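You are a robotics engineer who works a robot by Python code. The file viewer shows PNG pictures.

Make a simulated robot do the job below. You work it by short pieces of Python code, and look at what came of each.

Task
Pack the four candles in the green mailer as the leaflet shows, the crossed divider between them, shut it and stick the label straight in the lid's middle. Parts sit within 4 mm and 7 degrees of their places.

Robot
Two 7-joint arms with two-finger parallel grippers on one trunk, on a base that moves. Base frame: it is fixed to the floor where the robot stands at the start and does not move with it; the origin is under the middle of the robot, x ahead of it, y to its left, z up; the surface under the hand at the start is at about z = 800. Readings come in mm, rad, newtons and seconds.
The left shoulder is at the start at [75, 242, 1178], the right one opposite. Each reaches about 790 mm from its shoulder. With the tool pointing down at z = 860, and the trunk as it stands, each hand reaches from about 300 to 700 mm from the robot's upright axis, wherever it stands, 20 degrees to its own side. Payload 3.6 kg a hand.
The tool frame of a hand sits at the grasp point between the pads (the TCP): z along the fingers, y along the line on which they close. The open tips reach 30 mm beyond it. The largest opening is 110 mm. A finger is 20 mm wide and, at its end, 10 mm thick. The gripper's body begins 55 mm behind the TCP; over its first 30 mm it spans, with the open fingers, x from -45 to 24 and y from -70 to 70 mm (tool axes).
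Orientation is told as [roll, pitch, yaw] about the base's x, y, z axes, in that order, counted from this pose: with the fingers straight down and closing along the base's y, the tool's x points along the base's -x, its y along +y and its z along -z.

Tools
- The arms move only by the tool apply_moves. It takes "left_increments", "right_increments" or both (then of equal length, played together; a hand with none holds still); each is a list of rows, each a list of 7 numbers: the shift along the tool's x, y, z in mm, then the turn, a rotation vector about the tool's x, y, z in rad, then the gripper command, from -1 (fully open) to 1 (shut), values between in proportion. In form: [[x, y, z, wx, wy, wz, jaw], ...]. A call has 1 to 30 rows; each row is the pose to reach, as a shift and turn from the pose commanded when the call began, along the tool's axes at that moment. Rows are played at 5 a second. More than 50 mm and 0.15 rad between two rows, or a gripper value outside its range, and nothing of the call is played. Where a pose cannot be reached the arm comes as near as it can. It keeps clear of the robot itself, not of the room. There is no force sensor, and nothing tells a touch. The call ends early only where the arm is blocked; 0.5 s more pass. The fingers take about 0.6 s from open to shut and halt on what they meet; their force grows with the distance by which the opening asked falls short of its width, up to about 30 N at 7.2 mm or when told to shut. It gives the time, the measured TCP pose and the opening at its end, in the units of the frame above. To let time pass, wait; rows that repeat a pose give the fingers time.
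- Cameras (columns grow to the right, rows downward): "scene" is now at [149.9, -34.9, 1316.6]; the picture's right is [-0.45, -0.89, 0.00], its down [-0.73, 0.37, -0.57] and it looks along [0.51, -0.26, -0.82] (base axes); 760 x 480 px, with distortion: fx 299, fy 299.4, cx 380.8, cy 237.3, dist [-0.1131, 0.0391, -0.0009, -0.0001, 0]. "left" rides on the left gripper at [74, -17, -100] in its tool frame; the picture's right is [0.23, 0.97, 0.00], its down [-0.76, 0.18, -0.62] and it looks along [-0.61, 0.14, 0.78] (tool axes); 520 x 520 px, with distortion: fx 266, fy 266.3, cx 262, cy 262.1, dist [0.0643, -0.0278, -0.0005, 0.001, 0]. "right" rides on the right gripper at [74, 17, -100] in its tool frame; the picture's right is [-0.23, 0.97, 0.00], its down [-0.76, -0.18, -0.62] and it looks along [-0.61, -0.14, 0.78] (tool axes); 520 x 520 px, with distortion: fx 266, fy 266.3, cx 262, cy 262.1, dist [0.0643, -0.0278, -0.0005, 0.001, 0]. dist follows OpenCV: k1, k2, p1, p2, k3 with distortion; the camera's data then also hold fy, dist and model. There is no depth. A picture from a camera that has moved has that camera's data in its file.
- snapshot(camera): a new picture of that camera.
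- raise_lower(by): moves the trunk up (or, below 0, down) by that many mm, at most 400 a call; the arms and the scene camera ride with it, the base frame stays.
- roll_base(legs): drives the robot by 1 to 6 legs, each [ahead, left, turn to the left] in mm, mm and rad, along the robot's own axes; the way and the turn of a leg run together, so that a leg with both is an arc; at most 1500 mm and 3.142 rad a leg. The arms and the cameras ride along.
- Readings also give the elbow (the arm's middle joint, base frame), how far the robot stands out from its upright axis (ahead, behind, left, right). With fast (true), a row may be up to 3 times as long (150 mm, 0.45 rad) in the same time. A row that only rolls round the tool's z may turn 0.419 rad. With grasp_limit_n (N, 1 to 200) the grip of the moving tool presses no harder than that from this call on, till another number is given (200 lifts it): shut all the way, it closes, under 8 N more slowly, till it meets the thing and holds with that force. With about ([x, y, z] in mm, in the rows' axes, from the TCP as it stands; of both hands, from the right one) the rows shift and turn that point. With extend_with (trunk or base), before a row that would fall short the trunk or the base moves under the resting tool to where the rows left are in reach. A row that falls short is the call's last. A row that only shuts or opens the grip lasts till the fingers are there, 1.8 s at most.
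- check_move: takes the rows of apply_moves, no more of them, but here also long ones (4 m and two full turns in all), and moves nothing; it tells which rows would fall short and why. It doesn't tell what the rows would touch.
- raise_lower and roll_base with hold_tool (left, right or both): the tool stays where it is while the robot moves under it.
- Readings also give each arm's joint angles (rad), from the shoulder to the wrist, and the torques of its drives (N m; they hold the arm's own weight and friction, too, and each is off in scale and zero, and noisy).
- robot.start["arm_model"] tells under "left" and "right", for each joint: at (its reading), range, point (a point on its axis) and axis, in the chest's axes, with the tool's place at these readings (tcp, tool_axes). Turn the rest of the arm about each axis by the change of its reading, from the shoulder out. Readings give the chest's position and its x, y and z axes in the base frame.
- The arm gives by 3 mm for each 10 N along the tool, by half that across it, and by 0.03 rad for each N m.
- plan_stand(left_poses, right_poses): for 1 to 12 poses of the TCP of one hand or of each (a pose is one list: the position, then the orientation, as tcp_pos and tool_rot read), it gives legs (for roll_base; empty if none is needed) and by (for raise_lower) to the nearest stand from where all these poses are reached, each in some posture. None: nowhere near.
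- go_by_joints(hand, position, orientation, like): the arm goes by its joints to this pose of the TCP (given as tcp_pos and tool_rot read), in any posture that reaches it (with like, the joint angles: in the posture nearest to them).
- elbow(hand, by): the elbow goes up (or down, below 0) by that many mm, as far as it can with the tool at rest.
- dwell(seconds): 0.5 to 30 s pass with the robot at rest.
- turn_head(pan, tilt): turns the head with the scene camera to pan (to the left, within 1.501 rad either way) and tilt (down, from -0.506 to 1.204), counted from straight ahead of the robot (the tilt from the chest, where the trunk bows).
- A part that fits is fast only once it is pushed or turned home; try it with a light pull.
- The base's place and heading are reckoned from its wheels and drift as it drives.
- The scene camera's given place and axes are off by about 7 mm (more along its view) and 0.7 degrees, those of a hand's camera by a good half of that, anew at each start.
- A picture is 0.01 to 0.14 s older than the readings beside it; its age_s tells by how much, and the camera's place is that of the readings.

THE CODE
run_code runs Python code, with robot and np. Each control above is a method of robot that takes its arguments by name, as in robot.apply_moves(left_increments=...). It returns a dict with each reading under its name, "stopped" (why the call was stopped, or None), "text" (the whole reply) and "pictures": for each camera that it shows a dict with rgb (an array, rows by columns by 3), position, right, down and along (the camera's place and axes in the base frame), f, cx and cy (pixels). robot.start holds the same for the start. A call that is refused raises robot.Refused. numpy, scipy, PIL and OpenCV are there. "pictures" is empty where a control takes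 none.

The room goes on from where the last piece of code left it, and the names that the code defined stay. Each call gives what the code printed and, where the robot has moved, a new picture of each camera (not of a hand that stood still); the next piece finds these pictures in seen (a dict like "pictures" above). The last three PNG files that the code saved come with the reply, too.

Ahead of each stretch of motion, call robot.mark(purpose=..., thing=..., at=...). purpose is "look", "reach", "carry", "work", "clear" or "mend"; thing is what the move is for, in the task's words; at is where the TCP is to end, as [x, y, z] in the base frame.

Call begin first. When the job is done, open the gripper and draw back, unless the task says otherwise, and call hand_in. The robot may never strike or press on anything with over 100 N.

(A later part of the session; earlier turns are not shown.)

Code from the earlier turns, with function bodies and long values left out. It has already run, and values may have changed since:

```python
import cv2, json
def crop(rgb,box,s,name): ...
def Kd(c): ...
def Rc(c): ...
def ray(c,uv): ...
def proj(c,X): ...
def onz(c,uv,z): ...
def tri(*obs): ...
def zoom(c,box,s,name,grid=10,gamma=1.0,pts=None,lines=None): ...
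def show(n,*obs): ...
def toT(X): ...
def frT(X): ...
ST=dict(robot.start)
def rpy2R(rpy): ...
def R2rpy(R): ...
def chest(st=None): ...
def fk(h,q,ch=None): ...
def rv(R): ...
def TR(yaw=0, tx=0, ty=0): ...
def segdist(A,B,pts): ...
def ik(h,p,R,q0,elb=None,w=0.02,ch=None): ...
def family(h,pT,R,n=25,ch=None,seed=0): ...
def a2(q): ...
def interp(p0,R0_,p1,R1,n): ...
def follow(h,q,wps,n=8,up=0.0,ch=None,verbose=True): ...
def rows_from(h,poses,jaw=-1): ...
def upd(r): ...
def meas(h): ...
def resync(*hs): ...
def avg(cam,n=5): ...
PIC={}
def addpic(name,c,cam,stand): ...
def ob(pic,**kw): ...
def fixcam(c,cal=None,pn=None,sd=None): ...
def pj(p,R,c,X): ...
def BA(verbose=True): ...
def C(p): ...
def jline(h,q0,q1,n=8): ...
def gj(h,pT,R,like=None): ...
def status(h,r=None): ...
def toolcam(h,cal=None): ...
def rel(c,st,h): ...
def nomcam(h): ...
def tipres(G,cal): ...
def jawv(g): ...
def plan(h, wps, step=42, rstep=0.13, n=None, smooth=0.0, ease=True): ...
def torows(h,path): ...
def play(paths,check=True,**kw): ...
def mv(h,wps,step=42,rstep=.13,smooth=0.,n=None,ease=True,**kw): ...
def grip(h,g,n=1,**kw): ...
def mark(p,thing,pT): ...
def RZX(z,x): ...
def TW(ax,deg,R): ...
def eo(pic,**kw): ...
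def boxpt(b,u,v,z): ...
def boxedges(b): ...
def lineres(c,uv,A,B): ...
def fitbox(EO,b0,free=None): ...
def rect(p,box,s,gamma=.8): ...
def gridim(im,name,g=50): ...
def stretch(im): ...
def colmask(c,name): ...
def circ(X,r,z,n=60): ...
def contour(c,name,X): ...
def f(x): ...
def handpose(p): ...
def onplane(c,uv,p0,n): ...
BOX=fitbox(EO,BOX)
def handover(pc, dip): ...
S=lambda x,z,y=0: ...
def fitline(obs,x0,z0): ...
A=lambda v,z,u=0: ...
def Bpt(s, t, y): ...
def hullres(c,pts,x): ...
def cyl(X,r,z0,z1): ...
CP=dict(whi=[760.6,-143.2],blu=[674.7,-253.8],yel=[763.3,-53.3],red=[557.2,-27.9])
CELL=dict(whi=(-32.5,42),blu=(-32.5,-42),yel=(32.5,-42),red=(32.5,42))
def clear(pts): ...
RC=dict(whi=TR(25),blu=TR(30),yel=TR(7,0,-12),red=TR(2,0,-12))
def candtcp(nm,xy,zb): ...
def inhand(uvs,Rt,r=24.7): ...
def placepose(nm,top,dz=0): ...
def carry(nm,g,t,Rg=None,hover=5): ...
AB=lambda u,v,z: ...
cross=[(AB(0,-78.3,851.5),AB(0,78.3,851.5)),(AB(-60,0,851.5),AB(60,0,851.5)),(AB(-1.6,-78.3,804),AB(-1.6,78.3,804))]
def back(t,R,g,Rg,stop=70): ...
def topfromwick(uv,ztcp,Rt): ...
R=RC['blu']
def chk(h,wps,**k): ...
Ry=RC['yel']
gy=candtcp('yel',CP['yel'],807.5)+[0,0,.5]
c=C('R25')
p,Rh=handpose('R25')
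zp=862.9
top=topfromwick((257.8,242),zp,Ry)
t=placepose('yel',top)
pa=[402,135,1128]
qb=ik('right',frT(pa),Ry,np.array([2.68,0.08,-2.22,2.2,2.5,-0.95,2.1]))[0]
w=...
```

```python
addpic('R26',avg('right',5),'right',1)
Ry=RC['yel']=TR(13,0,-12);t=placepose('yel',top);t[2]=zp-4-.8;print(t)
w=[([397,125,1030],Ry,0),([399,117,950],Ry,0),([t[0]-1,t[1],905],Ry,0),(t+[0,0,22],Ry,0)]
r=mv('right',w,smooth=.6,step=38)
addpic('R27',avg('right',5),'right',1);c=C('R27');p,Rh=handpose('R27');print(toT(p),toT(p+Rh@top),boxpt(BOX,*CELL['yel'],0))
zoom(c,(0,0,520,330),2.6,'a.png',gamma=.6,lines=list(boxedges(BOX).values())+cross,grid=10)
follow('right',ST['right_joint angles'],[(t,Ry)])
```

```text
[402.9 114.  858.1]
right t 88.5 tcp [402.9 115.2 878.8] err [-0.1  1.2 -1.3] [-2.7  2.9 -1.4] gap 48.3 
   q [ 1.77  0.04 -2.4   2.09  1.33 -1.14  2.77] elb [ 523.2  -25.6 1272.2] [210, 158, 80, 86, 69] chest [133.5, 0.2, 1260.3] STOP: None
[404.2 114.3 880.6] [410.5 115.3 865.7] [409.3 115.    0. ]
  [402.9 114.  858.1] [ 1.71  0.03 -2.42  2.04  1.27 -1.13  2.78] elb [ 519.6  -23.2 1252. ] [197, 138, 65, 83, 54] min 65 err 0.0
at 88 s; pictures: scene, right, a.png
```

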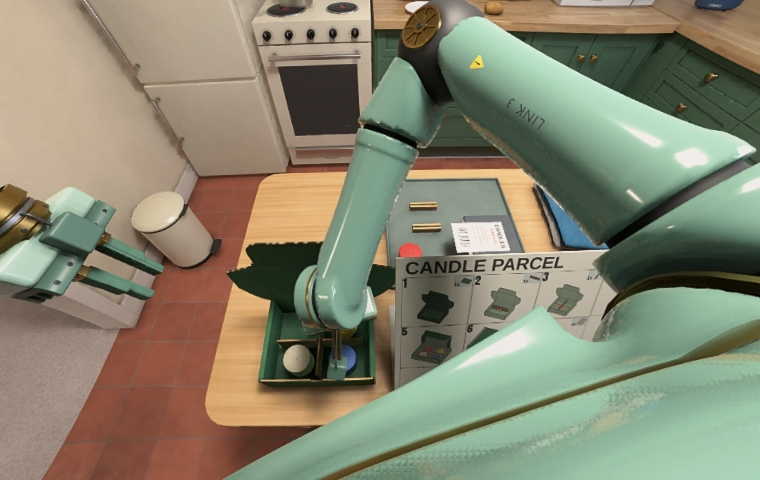

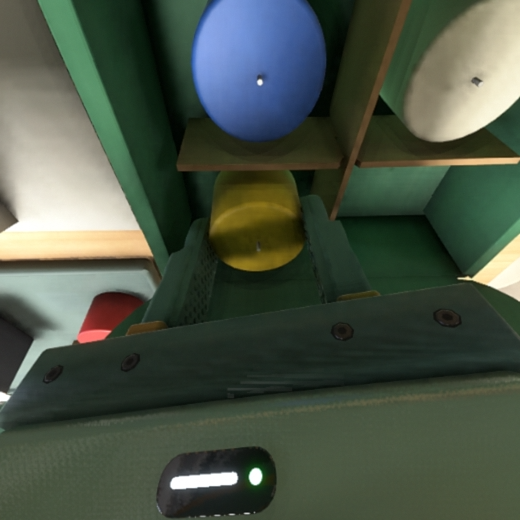

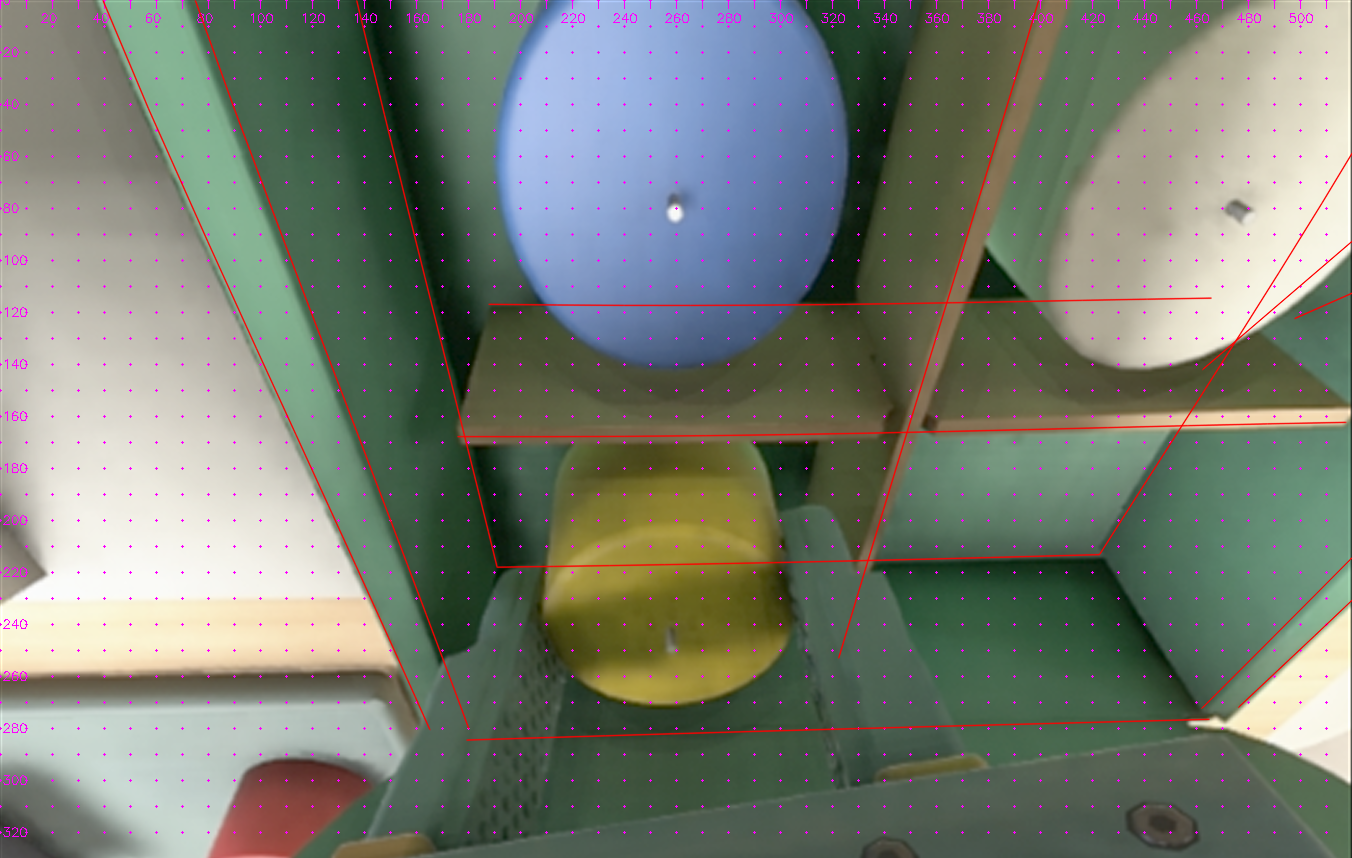

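```python
t=t+[-.8,-.2,-.3]
mv('right',[(t,Ry,0)],n=3,ease=False)
mark('clear','yellow candle',t+[0,0,60])
r=grip('right',54,n=2)
addpic('R28',avg('right',5),'right',1);c=C('R28')
zoom(c,(150,0,520,300),3.6,'a.png',gamma=.6,lines=cross,grid=10)
```

```text
right t 89.5 tcp [402.9 115.1 857.5] err [ 0.8  1.3 -0.3] [-3.2  0.7 -1.6] gap 48.3 
   q [ 1.65  0.09 -2.36  2.04  1.29 -1.23  2.74] elb [ 526.4  -40.5 1232.6] [187, 130, 60, 85, 51] chest [133.0, 1.0, 1261.4] STOP: None
right t 90.6 tcp [403.1 115.1 857.2] err [ 1.   1.3 -0.6] [-2.7  2.9 -1.4] gap 53.7 
   q [ 1.64  0.09 -2.36  2.04  1.29 -1.22  2.74] elb [ 526.   -39.4 1234. ] [186, 129, 59, 85, 50] chest [132.9, 0.8, 1261.4] STOP: None
at 91 s; pictures: scene, right, a.png
```

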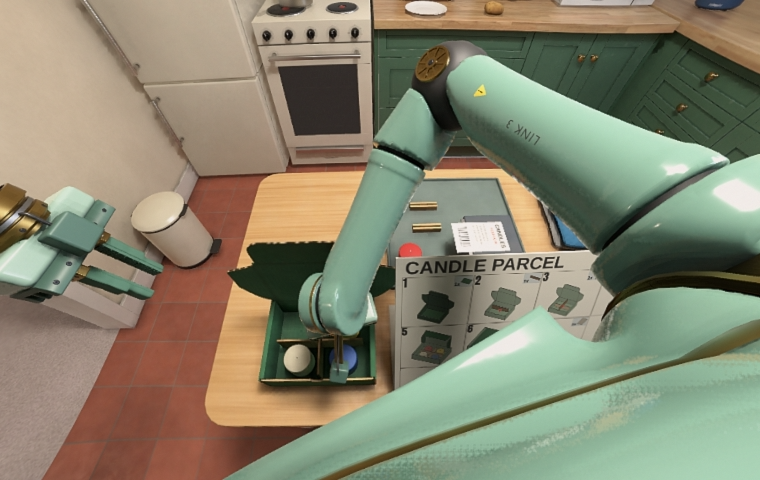

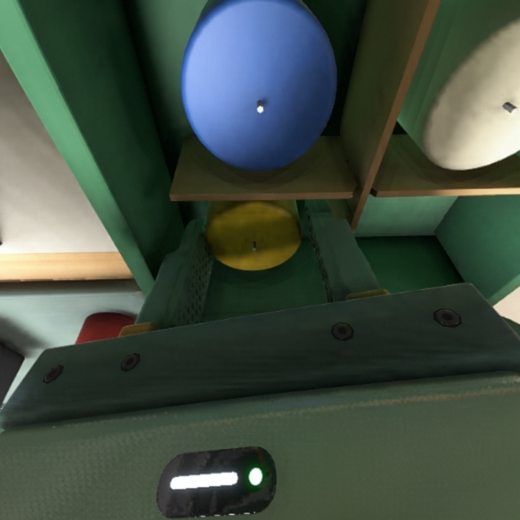

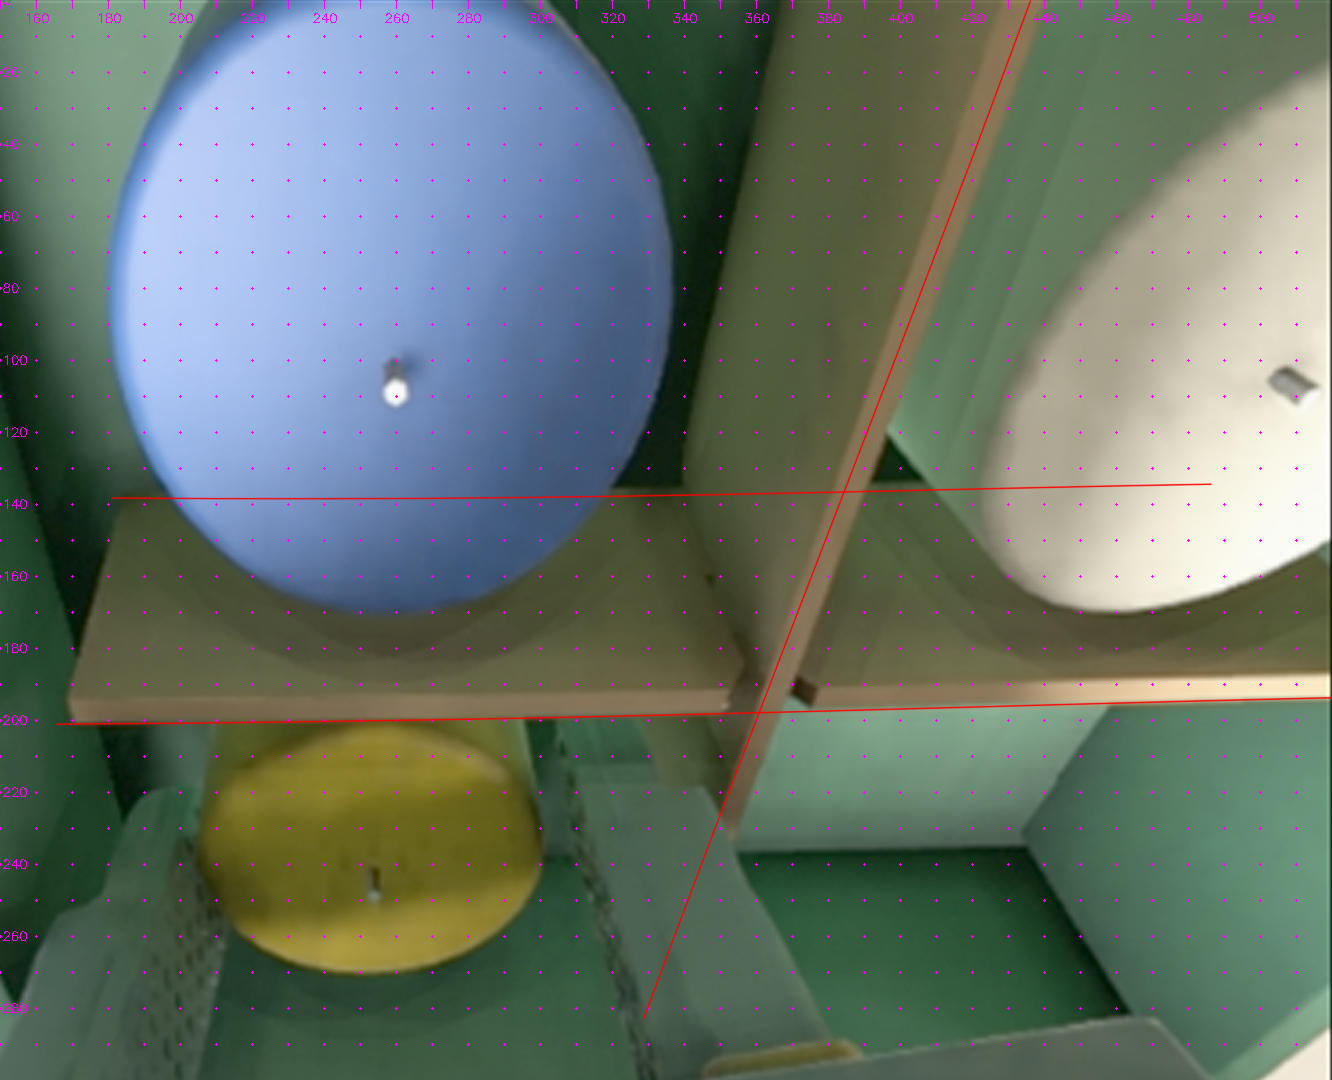

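```python
Rr=RC['red']=TR(65,0,-12);gr=candtcp('red',CP['red'],807.5)+[0,0,1]
w=[(t+[-1,0,42],Ry,54),([398,118,950],Ry,54),([397,125,1030],Ry,60),([402,130,1112],Ry,66),([520,70,1115],TR(45,0,-12),66),([565,-20,1040],Rr,66),(gr+[0,0,70],Rr,66)]
q=follow('right',ST['right_joint angles'],[(a,b) for a,b,_ in w]+[(gr,Rr)],n=3)
mark('reach','red candle',gr)
r=mv('right',w,smooth=.6)
addpic('R29',avg('right',4),'right',1);c=C('R29');addpic('S29',avg('scene',6),'scene',1)
zoom(c,(150,60,380,290),4,'a.png',lines=cyl(frT([*CP['red'],0]),24.6,807.5,848.3),grid=0)
zoom(C('S29'),(255,290,385,390),9,'b.png',gamma=.7,lines=sum([cyl(AB(u,v,0),24.6,844.5,844.5) for u,v in((-32.5,42),(-32.5,-42),(32.5,-42))],[])+[(AB(-60,0,850),AB(60,0,850))])
```

```text
[401.1 113.8 899.8] [ 1.76  0.11 -2.32  2.14  1.38 -1.24  2.75] elb [ 528.   -44.4 1270.6] [209, 164, 86, 87, 75] min 68 err 0.0
  [398 118 950] [ 1.89  0.12 -2.24  2.22  1.52 -1.26  2.73] elb [ 524.6  -48.2 1314.3] [233, 208, 126, 103, 82] min 99 err 0.0
  [ 397  125 1030] [ 2.1   0.17 -2.1   2.28  1.8  -1.28  2.62] elb [ 511.7  -67.7 1378.9] [258, 277, 193, 149, 131] min 148 err 0.0
  [ 402  130 1112] [ 2.28  0.25 -1.96  2.26  2.12 -1.36  2.46] elb [ 493.6 -101.5 1429.5] [269, 340, 265, 216, 200] min 216 err 0.0
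  [ 520   70 1115] [ 2.1   0.74 -1.93  2.19  2.05 -1.47  1.47] elb [ 522.7 -240.3 1357.1] [250, 309, 255, 208, 198] min 248 err 0.0
  [ 565  -20 1040] [ 1.89  1.09 -1.96  2.18  1.86 -1.37  0.76] elb [ 494.6 -333.7 1286.8] [220, 240, 213, 177, 198] min 213 err 0.0
  [555.3 -31.9 932.3] [ 1.62  1.07 -2.03  2.12  1.49 -1.14  0.75] elb [ 499.4 -327.4 1240.1] [189, 181, 135, 125, 151] min 135 err 0.0
  [555.3 -31.9 862.3] [ 1.45  0.99 -2.05  1.97  1.31 -0.98  0.74] elb [ 506.3 -308.1 1206.2] [164, 151, 120, 121, 125] min 120 err 0.0
right t 94.7 tcp [555.4 -31.5 932.4] err [0.1 0.4 0.1] [0.9 0.7 3.6] gap 65.6 
   q [ 1.48  1.09 -1.86  2.12  1.5  -1.23  0.75] elb [ 495.9 -332.7 1223.1] [174, 167, 133, 123, 149] chest [132.8, 0.6, 1261.1] STOP: None
at 95 s; pictures: scene, right, a.png, b.png
```

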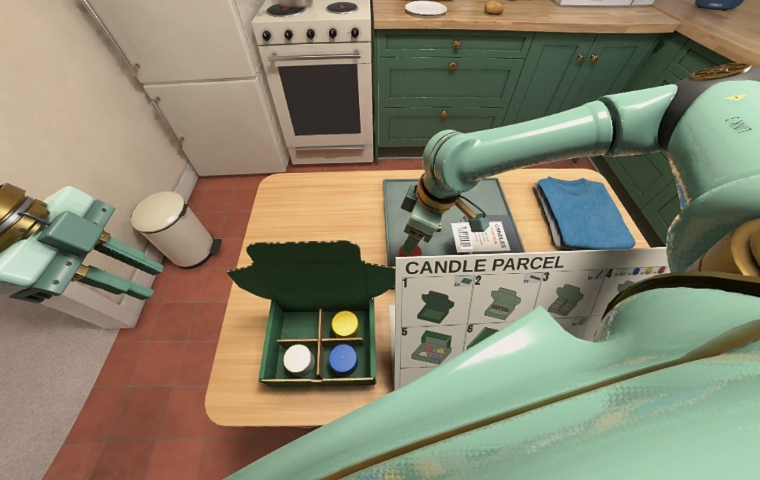

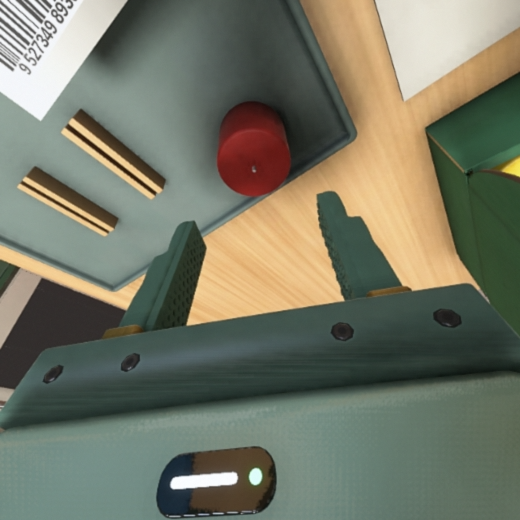

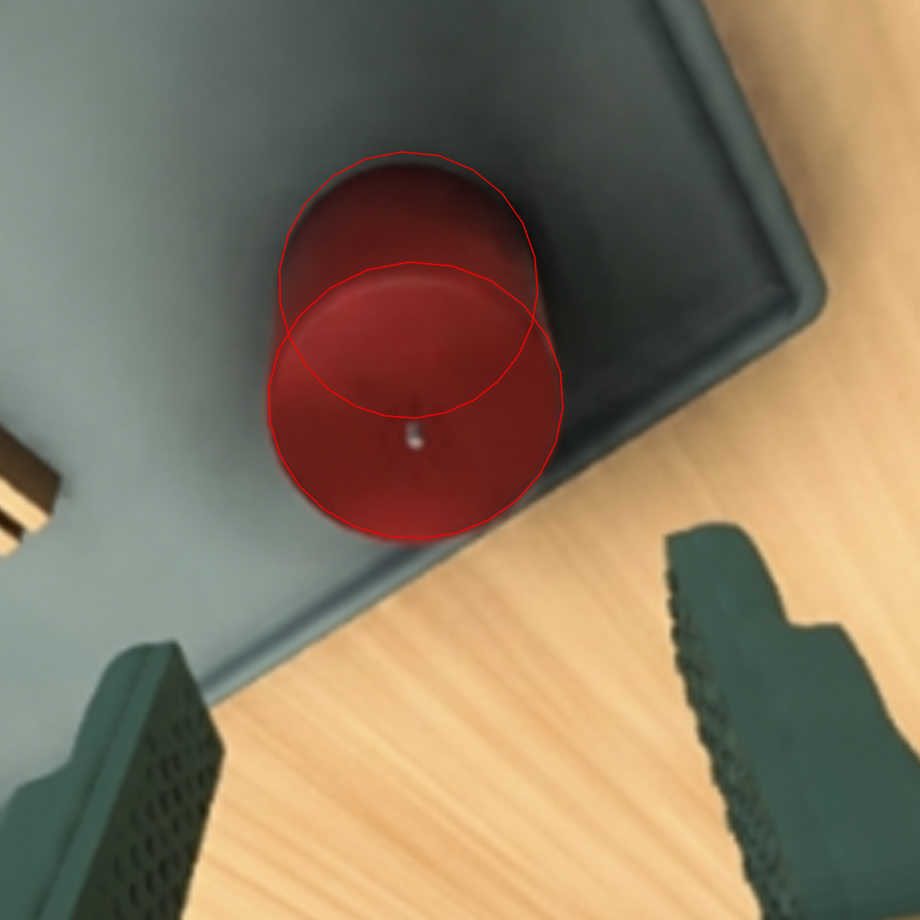

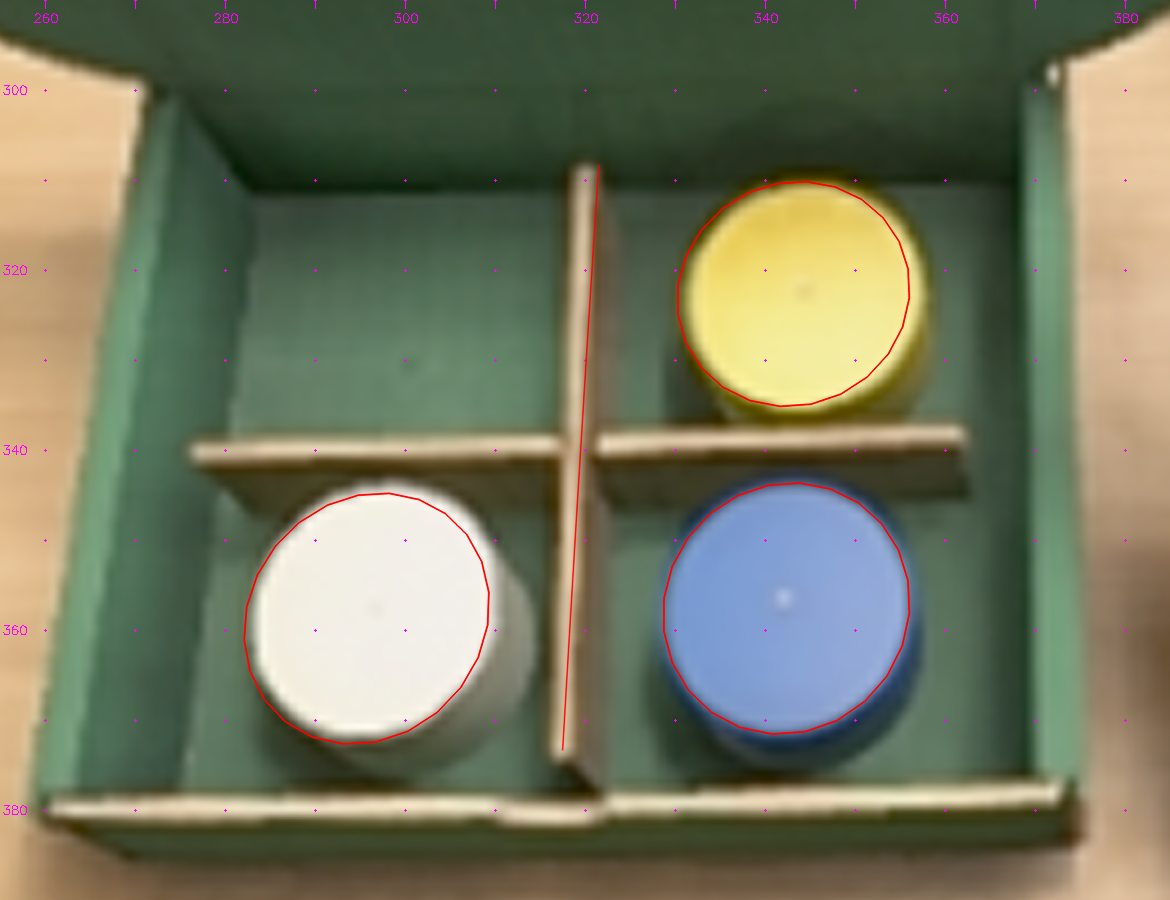

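```python
def shift(a,b,box):
    x0,y0,x1,y1=box;A=cv2.cvtColor(PIC[a]['rgb'],cv2.COLOR_RGB2GRAY).astype(np.float32);B=cv2.cvtColor(PIC[b]['rgb'],cv2.COLOR_RGB2GRAY).astype(np.float32)
    W=np.array([[1,0,x0],[0,1,y0]],np.float32)
    try:
        cc,W=cv2.findTransformECC(A[y0:y1,x0:x1],B,W,cv2.MOTION_TRANSLATION,(3,100,1e-5),None,3);return a2(W[:,2]-[x0,y0])
    except Exception as e: return 'fail'
for n,bx in dict(leaf=(398,258,450,300),table=(205,395,240,428),boxFL=(254,372,272,390),boxFR=(362,372,380,390),boxBR=(362,290,380,306),earL=(222,262,245,290),tuckR=(340,236,362,255),Aleft=(273,335,284,344),Aright=(356,333,366,342),cross=(312,335,327,343),Bfront=(311,365,322,376),Bback=(315,305,326,316)).items():
    print(n,[shift('S15',b,bx) for b in('S19','S24','S29')])
```

```text
leaf ['[-0.44  0.28]', '[-0.59  0.54]', '[-0.28  0.14]']
table ['[ 0.61 -0.16]', '[ 0.9  -0.35]', '[ 0.46 -0.1 ]']
boxFL ['[ 0.33 -0.1 ]', '[ 0.57 -0.22]', '[ 1.15 -0.45]']
boxFR ['[-0.08 -0.14]', '[-0.23 -0.19]', '[ 0.58 -0.08]']
boxBR ['[-0.2   0.02]', '[-0.22  0.17]', '[ 0.79 -0.01]']
earL ['[0.25 0.15]', '[0.57 0.31]', '[ 0.87 -0.54]']
tuckR ['[-0.31  0.07]', '[-0.27  0.38]', '[ 0.86 -0.22]']
Aleft ['[ 0.46 -0.01]', '[0.4  0.05]', '[ 0.27 -0.26]']
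Aright ['[0.08 0.02]', '[-0.07 -0.02]', '[0.52 0.41]']
cross ['[ 0.26 -0.01]', '[-0.01  0.06]', '[-0.23  0.16]']
Bfront ['[ 0.57 -0.05]', 'fail', '[0.18 0.41]']
Bback ['[-0.11  0.1 ]', '[1.26 0.55]', '[-0.7   0.29]']
at 95 s; pictures: none, as the robot has not moved
```

```python
ob('R29',lab3=(40.5,121))
gr=gr+[.3,.5,0]
mv('right',[(gr,Rr,62)],step=26)
r=grip('right',0,grasp_limit_n=14)
addpic('R30',avg('right',4),'right',1);c=C('R30');p,Rh=handpose('R30');print(toT(p))
zoom(c,(180,140,340,300),6,'a.png',gamma=.7,grid=10)
```

```text
right t 96.2 tcp [556.9 -32.4 863.2] err [ 1.3 -1.   0.9] [-2.3  3.2  3.8] gap 62.3 
   q [ 1.32  1.02 -1.88  1.98  1.33 -1.08  0.71] elb [ 499.8 -318.4 1189.4] [149, 138, 119, 120, 125] chest [132.9, 0.6, 1261.1] STOP: None
right t 97.6 tcp [556.5 -32.5 863.5] err [ 0.9 -1.   1.2] [-2.6  0.1  4.2] gap 48.2 
   q [ 1.32  1.02 -1.88  1.98  1.32 -1.08  0.72] elb [ 498.2 -318.5 1187.4] [148, 137, 118, 119, 124] chest [132.7, 0.7, 1261.1] STOP: None
[558.  -32.8 863.5]
at 98 s; pictures: scene, right, a.png
```

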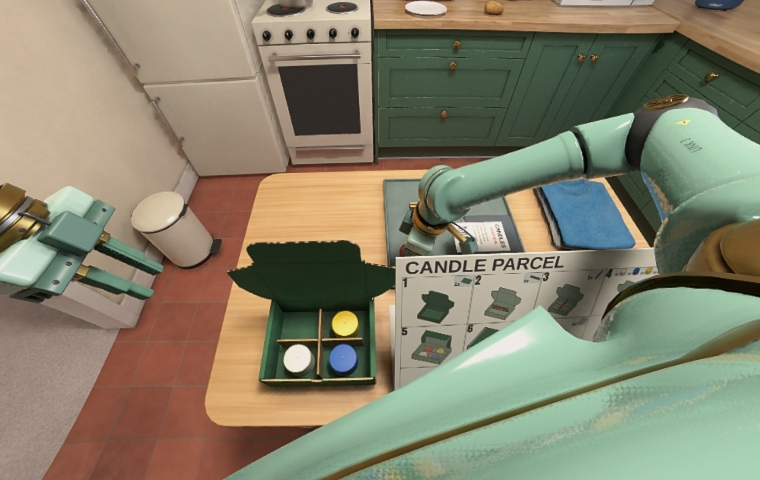

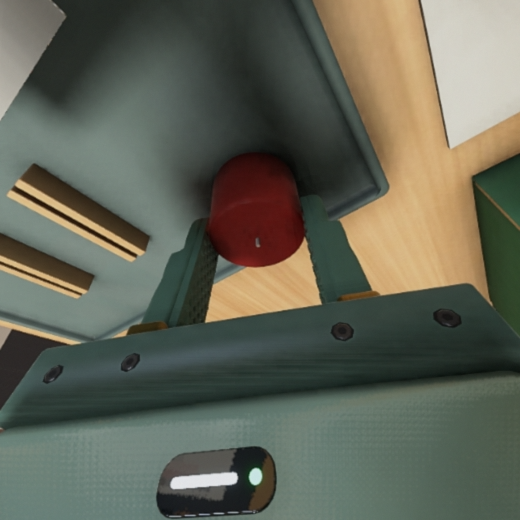

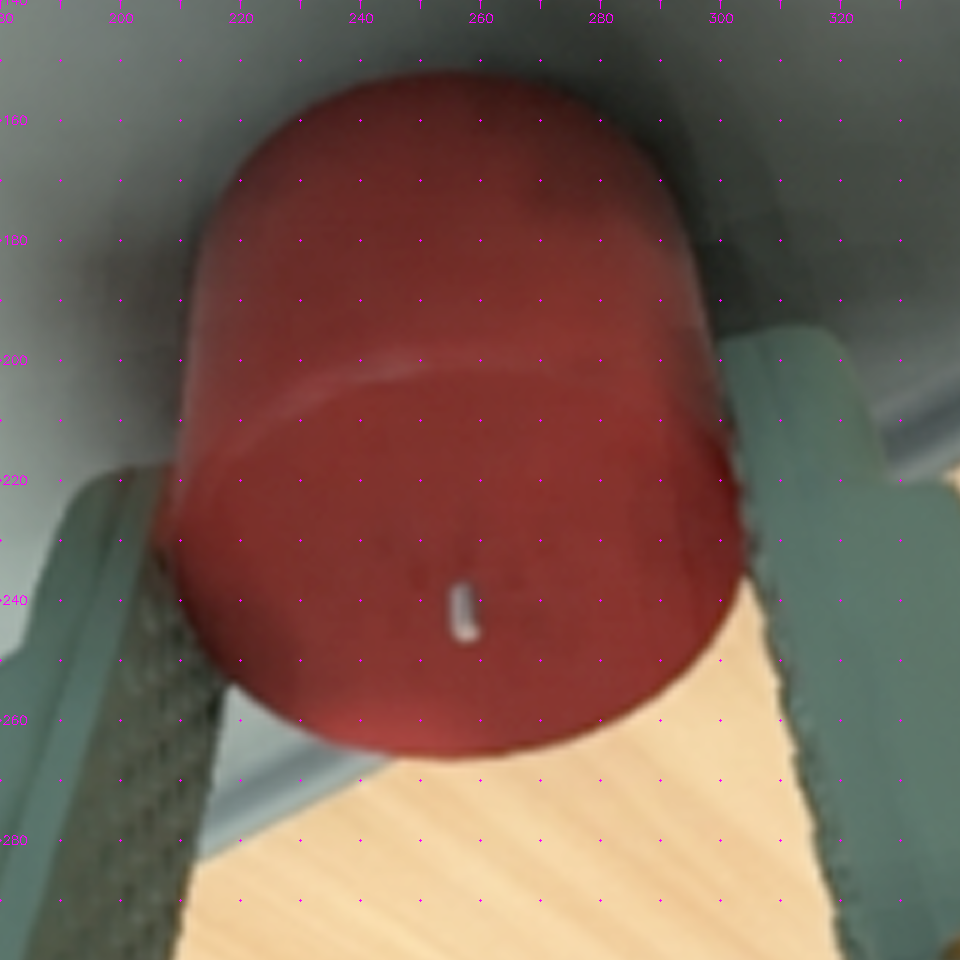

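```python
BOX0=BOX.copy();BOX[1]-=1.3
zp=863.5;top=topfromwick((256.7,238.2),zp,Rr);print(top)
Rr2=RC['red']=TR(0,0,-12)
t=placepose('red',top);t[2]=zp-4-.6;print(t)
mark('carry','red candle',t)
mv('right',[(gr+[0,0,60],Rr,0),([565,-15,1090],TR(55,0,-12),0)],smooth=.8)
pa=[402,195,1128]
qb=ik('right',frT(pa),Rr2,np.array([2.55,-0.05,-2.15,2.0,2.45,-1.1,2.2]))[0];print(a2(qb));jline('right',ST['right_joint angles'],qb,8)
```

```text
[-0.8 -0.4 16. ]
[406.4 199.3 858.9]
right t 99.5 tcp [ 565.8  -15.1 1091.3] err [ 0.8 -0.1  1.3] [-0.6  1.6  2.2] gap 48.2 
   q [ 1.87  1.09 -1.76  2.19  2.02 -1.6   1.04] elb [ 494.8 -330.3 1292.3] [223, 248, 253, 211, 225] chest [132.6, 0.2, 1261.7] STOP: None
[ 2.56 -0.09 -2.16  1.98  2.46 -1.05  2.28]
[ 565.   -14.6 1090.9] [ 1.2  1.7 -9.8] [223, 248, 253, 211, 225]
[ 546.6   31.6 1106.5] [ 0.8  2.  -9.8] [234, 276, 260, 215, 213]
[ 524.3   71.2 1120.3] [ 0.6  2.  -9.8] [245, 304, 266, 219, 209]
[ 499.9  104.4 1131.2] [ 0.4  1.9 -9.8] [255, 324, 274, 226, 211]
[ 475.   131.6 1138.3] [ 0.4  1.6 -9.9] [263, 342, 283, 236, 215]
[ 451.4  153.5 1141.3] [ 0.6  1.2 -9.9] [269, 358, 293, 246, 217]
[ 430.6  170.9 1140.3] [ 1.   0.8 -9.9] [272, 372, 302, 256, 218]
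[ 413.7  184.5 1135.6] [ 1.5  0.4 -9.9] [272, 382, 309, 263, 218]
[ 402.  195. 1128.] [ 2.1  0.  -9.8] [272, 391, 313, 269, 215]
at 100 s; pictures: scene, right
```

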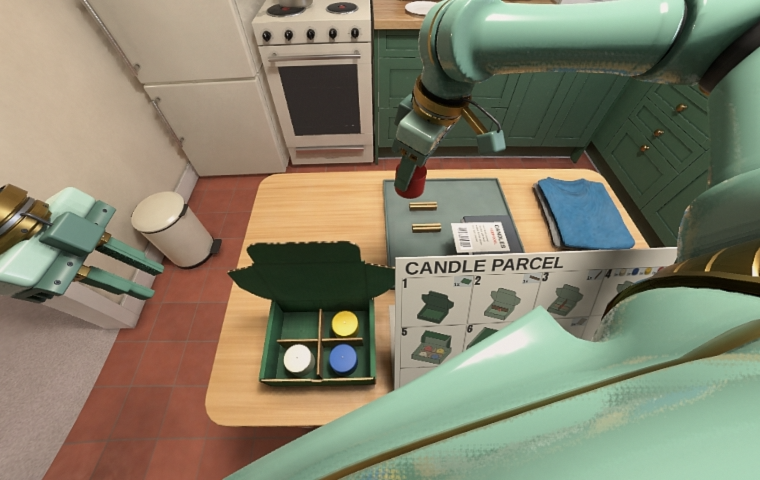

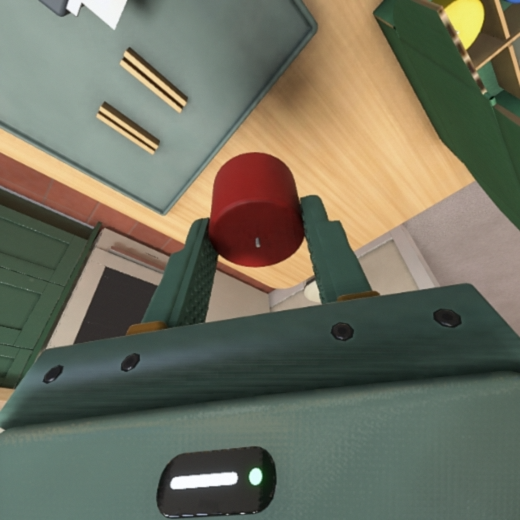

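```python
gj('right',pa,Rr2,qb)
addpic('R31',avg('right',5),'right',1)
w=[([398,198,1030],Rr2,0),([401,199,950],Rr2,0),([t[0]-1,t[1],905],Rr2,0),(t+[0,0,22],Rr2,0)]
follow('right',ST['right_joint angles'],[(a,b) for a,b,_ in w]+[(t,Rr2)],n=4)
r=mv('right',w,smooth=.6,step=38)
addpic('R32',avg('right',5),'right',1);c=C('R32');p,Rh=handpose('R32');print(toT(p),toT(p+Rh@top),boxpt(BOX,*CELL['red'],0))
cross=[(AB(0,-78.3,850),AB(0,78.3,850)),(AB(-60,0,850),AB(60,0,850)),(AB(-1.6,-78.3,804),AB(-1.6,78.3,804))]
zoom(c,(0,0,520,330),2.7,'a.png',gamma=.6,lines=list(boxedges(BOX).values())+cross,grid=10)
```

```text
right t 102.0 tcp [ 400.5  195.6 1129.6] err [-1.5  0.6  1.6] [-1.  -0.6 -2.3] gap 48.2 
   q [ 2.56 -0.08 -2.14  1.98  2.45 -1.08  2.31] elb [ 404.1  -31.6 1486.8] [270, 389, 313, 268, 216] chest [132.9, -1.3, 1259.5] STOP: None
  [ 398  198 1030] [ 2.39 -0.25 -2.29  1.97  2.17 -0.83  2.44] elb [ 410.4   24.9 1442.1] [270, 328, 243, 208, 130] min 243 err 0.0
  [401 199 950] [ 2.21 -0.38 -2.45  1.89  1.93 -0.7   2.58] elb [ 414.4   63.9 1386.4] [268, 272, 199, 182, 79] min 199 err 0.0
  [405.4 199.3 905. ] [ 2.04 -0.38 -2.5   1.81  1.79 -0.74  2.67] elb [ 432.    70.5 1341.6] [256, 231, 179, 177, 72] min 179 err 0.0
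  [406.4 199.3 880.9] [ 1.95 -0.38 -2.53  1.76  1.72 -0.76  2.7 ] elb [ 438.4   72.6 1317.1] [244, 210, 168, 175, 71] min 168 err 0.0
  [406.4 199.3 858.9] [ 1.87 -0.38 -2.55  1.71  1.67 -0.78  2.72] elb [ 443.5   72.9 1293.7] [229, 190, 158, 174, 71] min 158 err 0.0
right t 104.2 tcp [404.7 200.3 881.6] err [-1.7  1.1  0.7] [-2.9 -0.6 -0.7] gap 48.2 
   q [ 1.68 -0.11 -2.25  1.76  1.61 -1.24  2.76] elb [ 495.8   15.9 1248.9] [196, 156, 138, 177, 70] chest [133.3, 1.3, 1262.4] STOP: None
[407.8 199.3 881.6] [412.  198.9 866.1] [410.5 198.8   0. ]
at 104 s; pictures: scene, right, a.png
```

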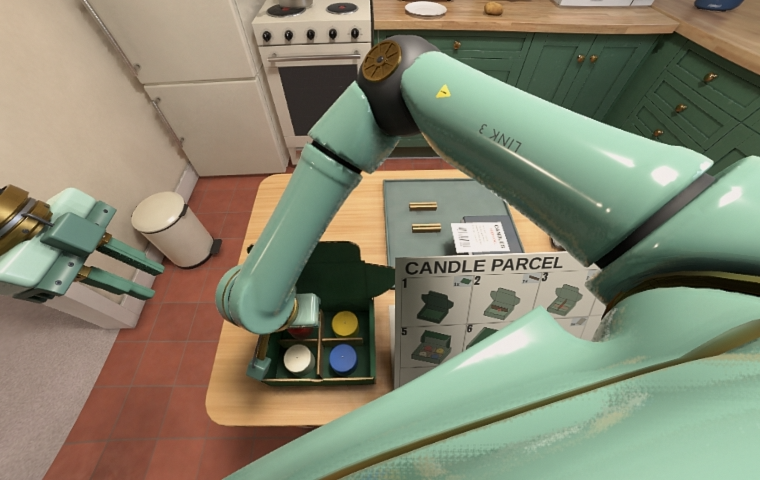

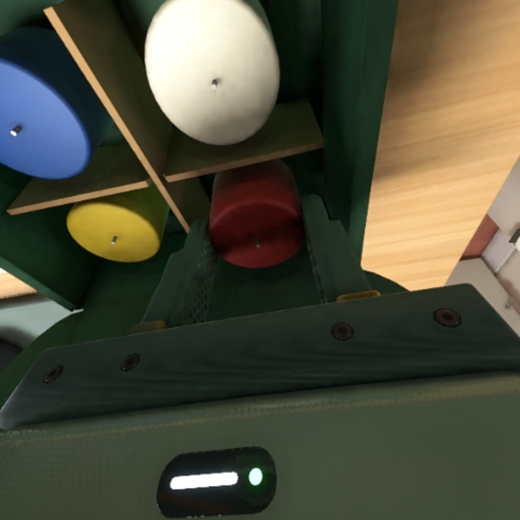

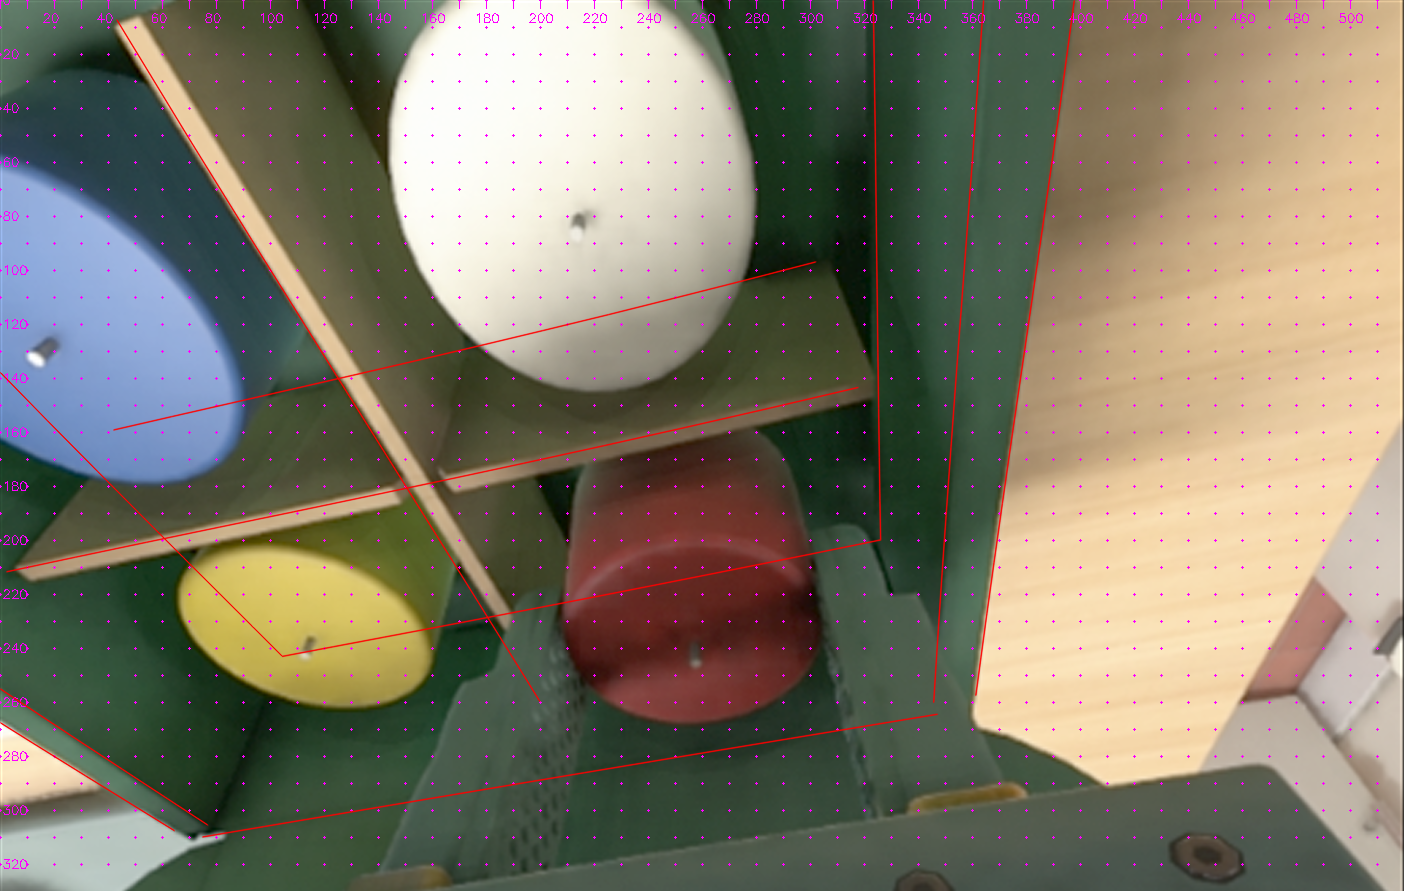

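```python
def inbox(X,b=None):
    b=BOX if b is None else b;d=toT(X)-[b[0],b[1],0];a=np.radians(b[2]);return d@np.array([[np.cos(a),-np.sin(a),0],[np.sin(a),np.cos(a),0],[0,0,1]])
for z in(849,851):
    a=inbox(onz(c,[(8.5,212.5),(322.7,144),(47.5,7.3),(188,229),(156,180)],z));print(z,a,np.linalg.norm(a[0]-a[1]),(a[0]+a[1])/2)
print('A bottom left',inbox(onz(c,(306.3,96),803.6)))
print(inbox(onz(c,[(214.3,81),(18.5,128),(114.5,237)],844.5)),inbox(p+Rh@top))
print('left wall',inbox(onz(c,[(395,0),(360,264),(365,0),(360.5,100)],862)),'right wall',inbox(onz(c,[(0,254),(0,266),(62,307)],862)))
```

```text
849 [[  1.7 -77.2 849. ]
 [  1.4  80.6 849. ]
 [-59.7   0.7 849. ]
 [ 33.9   3.4 849. ]
 [  0.8   2.1 849. ]] 157.8587735202816 [  1.6   1.7 849. ]
851 [[  0.6 -74.8 851. ]
 [  0.3  80.3 851. ]
 [-59.7   1.7 851. ]
 [ 32.2   4.4 851. ]
 [ -0.3   3.1 851. ]] 155.07890954476656 [  0.4   2.7 851. ]
A bottom left [ -1.3  80.6 803.6]
[[-29.9  41.8 844.5]
 [-30.7 -40.9 844.5]
 [ 33.3 -42.9 844.5]] [ 33.9  42.9 866.1]
left wall [[-41.8  98.5 862. ]
 [ 76.9  99.  862. ]
 [-43.5  90.4 862. ]
 [-18.4  91.4 862. ]] right wall [[  15.9  -89.2  862. ]
 [  23.8  -97.8  862. ]
 [  69.4 -100.   862. ]]
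at 104 s; pictures: none, as the robot has not moved
```

```python
t=t+[-.7,0,-.6]
mv('right',[(t,Rr2,0)],n=3,ease=False)
mark('clear','red candle',t+[0,0,60])
r=grip('right',55,n=2)
addpic('R33',avg('right',5),'right',1);c=C('R33')
zoom(c,(0,0,520,330),2.7,'a.png',gamma=.6,lines=list(boxedges(BOX).values())+cross,grid=10)
```

```text
right t 105.1 tcp [406.6 199.1 858.9] err [ 0.9 -0.2  0.6] [-1.  -0.6 -0.3] gap 48.2 
   q [ 1.59 -0.09 -2.23  1.72  1.56 -1.28  2.76] elb [ 495.6    9.4 1218.2] [172, 128, 117, 175, 52] chest [133.4, 0.7, 1259.5] STOP: None
right t 106.1 tcp [407.1 199.2 858.8] err [ 1.4 -0.1  0.5] [-1.   1.4 -0.3] gap 54.8 
   q [ 1.59 -0.08 -2.23  1.72  1.56 -1.28  2.75] elb [ 498.4   13.4 1218.3] [172, 128, 117, 175, 51] chest [133.8, 0.8, 1259.4] STOP: None
at 106 s; pictures: scene, right, a.png
```

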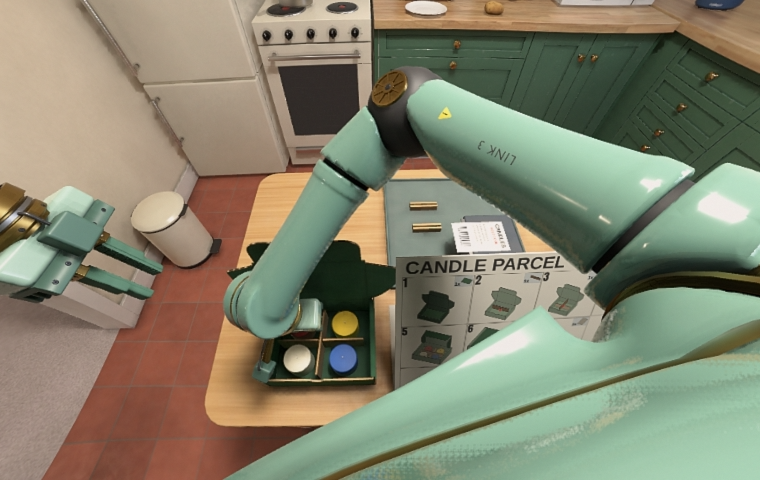

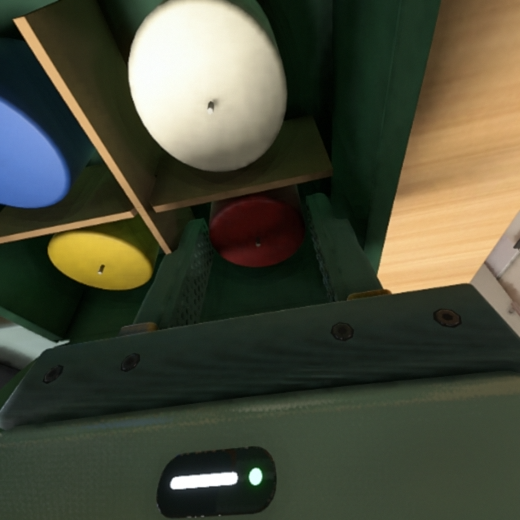

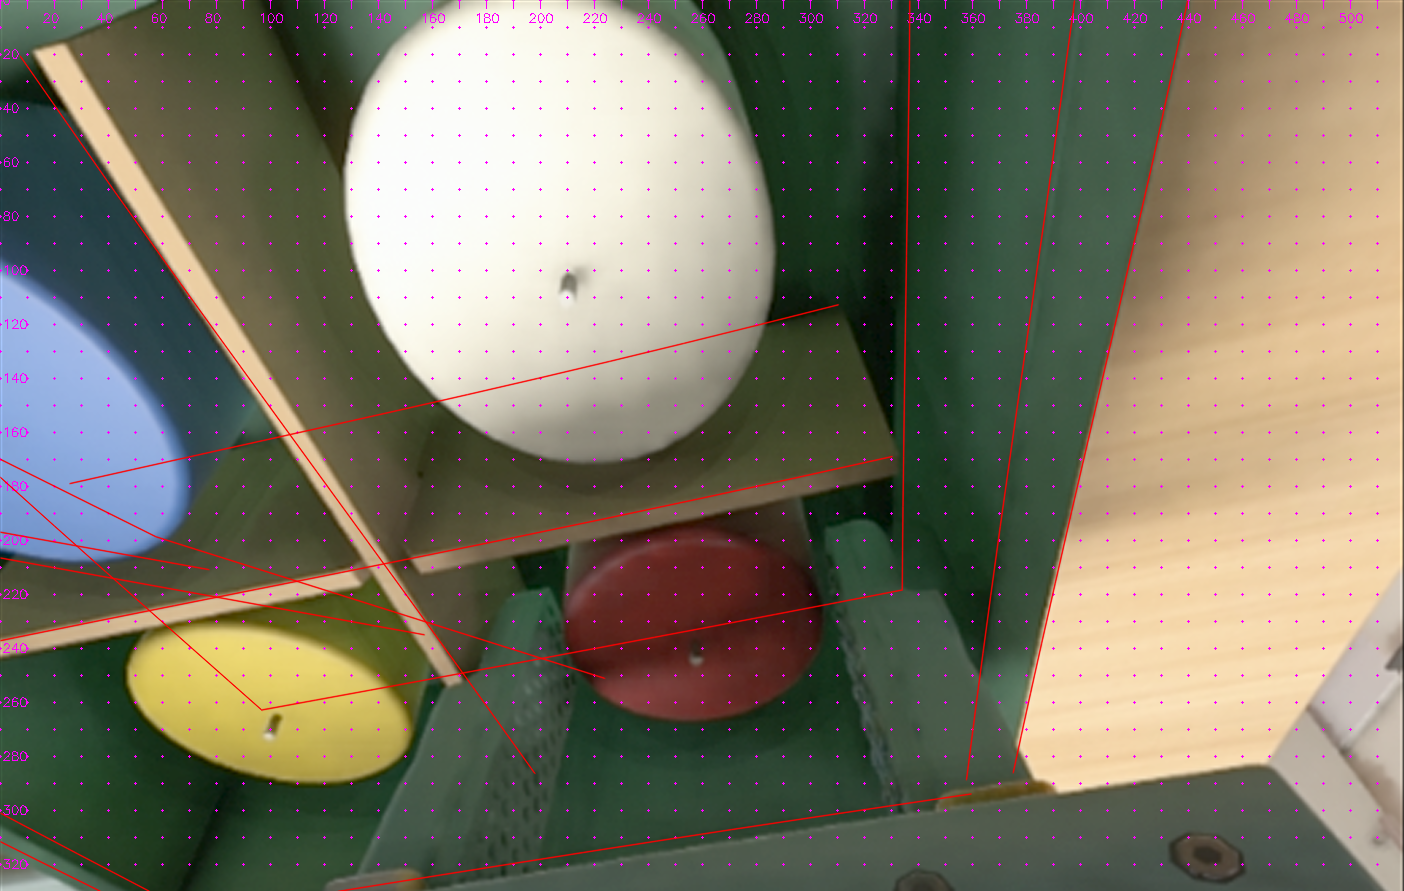

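```python
Re=TR(89.15)
w=[(t+[-1,0,42],Rr2,55),([401,199,950],Rr2,55),([397,195,1030],Rr2,45),([402,160,1100],TR(25,0,-8),30),([445,46,1100],Re,16)]
q=follow('right',ST['right_joint angles'],[(a,b) for a,b,_ in w]+[([447,46,1008],Re),([425,69,1008],TR(0)),([427,80,1008],TR(-30))],n=4)
mark('reach','right side flap of the lid',[447,46,1008])
r=mv('right',w,smooth=.6)
addpic('R34',avg('right',6),'right',1);addpic('S34',avg('scene',6),'scene',1);addpic('L34',avg('left',6),'left',1)
zoom(C('S34'),(255,290,385,390),9,'a.png',gamma=.7,lines=sum([cyl(AB(u,v,0),24.6,844.5,844.5) for u,v in((-32.5,42),(-32.5,-42),(32.5,-42),(32.5,42))],[])+cross[:2]+[boxedges(BOX)[k] for k in('tF','tLo','tRo')],grid=0)
zoom(C('R34'),(150,60,420,330),5,'b.png',gamma=.6)
```

```text
[404.7 199.3 900.3] [ 1.7  -0.06 -2.18  1.81  1.65 -1.32  2.77] elb [ 503.6    6.9 1252.5] [197, 161, 141, 176, 72] min 123 err 0.0
  [401 199 950] [ 1.82 -0.04 -2.11  1.9   1.77 -1.36  2.78] elb [ 504.8    1.5 1291.6] [222, 199, 174, 182, 79] min 149 err 0.0
  [ 397  195 1030] [ 2.    0.01 -1.99  1.99  1.98 -1.43  2.76] elb [ 500.6  -16.8 1351.8] [250, 262, 230, 206, 131] min 187 err 0.0
  [ 402  160 1100] [ 2.06  0.25 -1.82  2.14  2.14 -1.52  2.27] elb [ 520.7  -88.8 1371.8] [254, 301, 262, 220, 187] min 236 err 0.0
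  [ 445   46 1100] [ 1.86  0.73 -1.66  2.32  2.28 -1.81  1.01] elb [ 538.8 -227.4 1306.5] [227, 270, 235, 181, 180] min 227 err 0.0
  [ 447   46 1008] [ 1.61  0.72 -1.74  2.3   1.93 -1.73  0.99] elb [ 542.9 -223.9 1239.8] [190, 201, 145, 93, 91] min 145 err 0.0
  [ 425   69 1008] [ 1.76  0.58 -1.9   2.29  1.91 -1.56  2.59] elb [ 549.1 -180.5 1276.7] [211, 221, 148, 97, 89] min 145 err 0.0
  [ 427   80 1008] [ 2.07  0.4  -2.21  2.26  1.9  -1.14  2.98] elb [ 532.6 -135.7 1359.7] [248, 269, 152, 102, 88] min 149 err 0.0
right t 110.0 tcp [ 444.6   44.1 1101.5] err [-0.4 -1.9  1.5] [-0.  -1.  -0.1] gap 15.9 
   q [ 1.89  0.72 -1.68  2.33  2.27 -1.79  1.  ] elb [ 536.3 -226.7 1311.7] [229, 273, 235, 181, 180] chest [133.8, 0.7, 1259.2] STOP: None
at 110 s; pictures: scene, right, a.png, b.png
```

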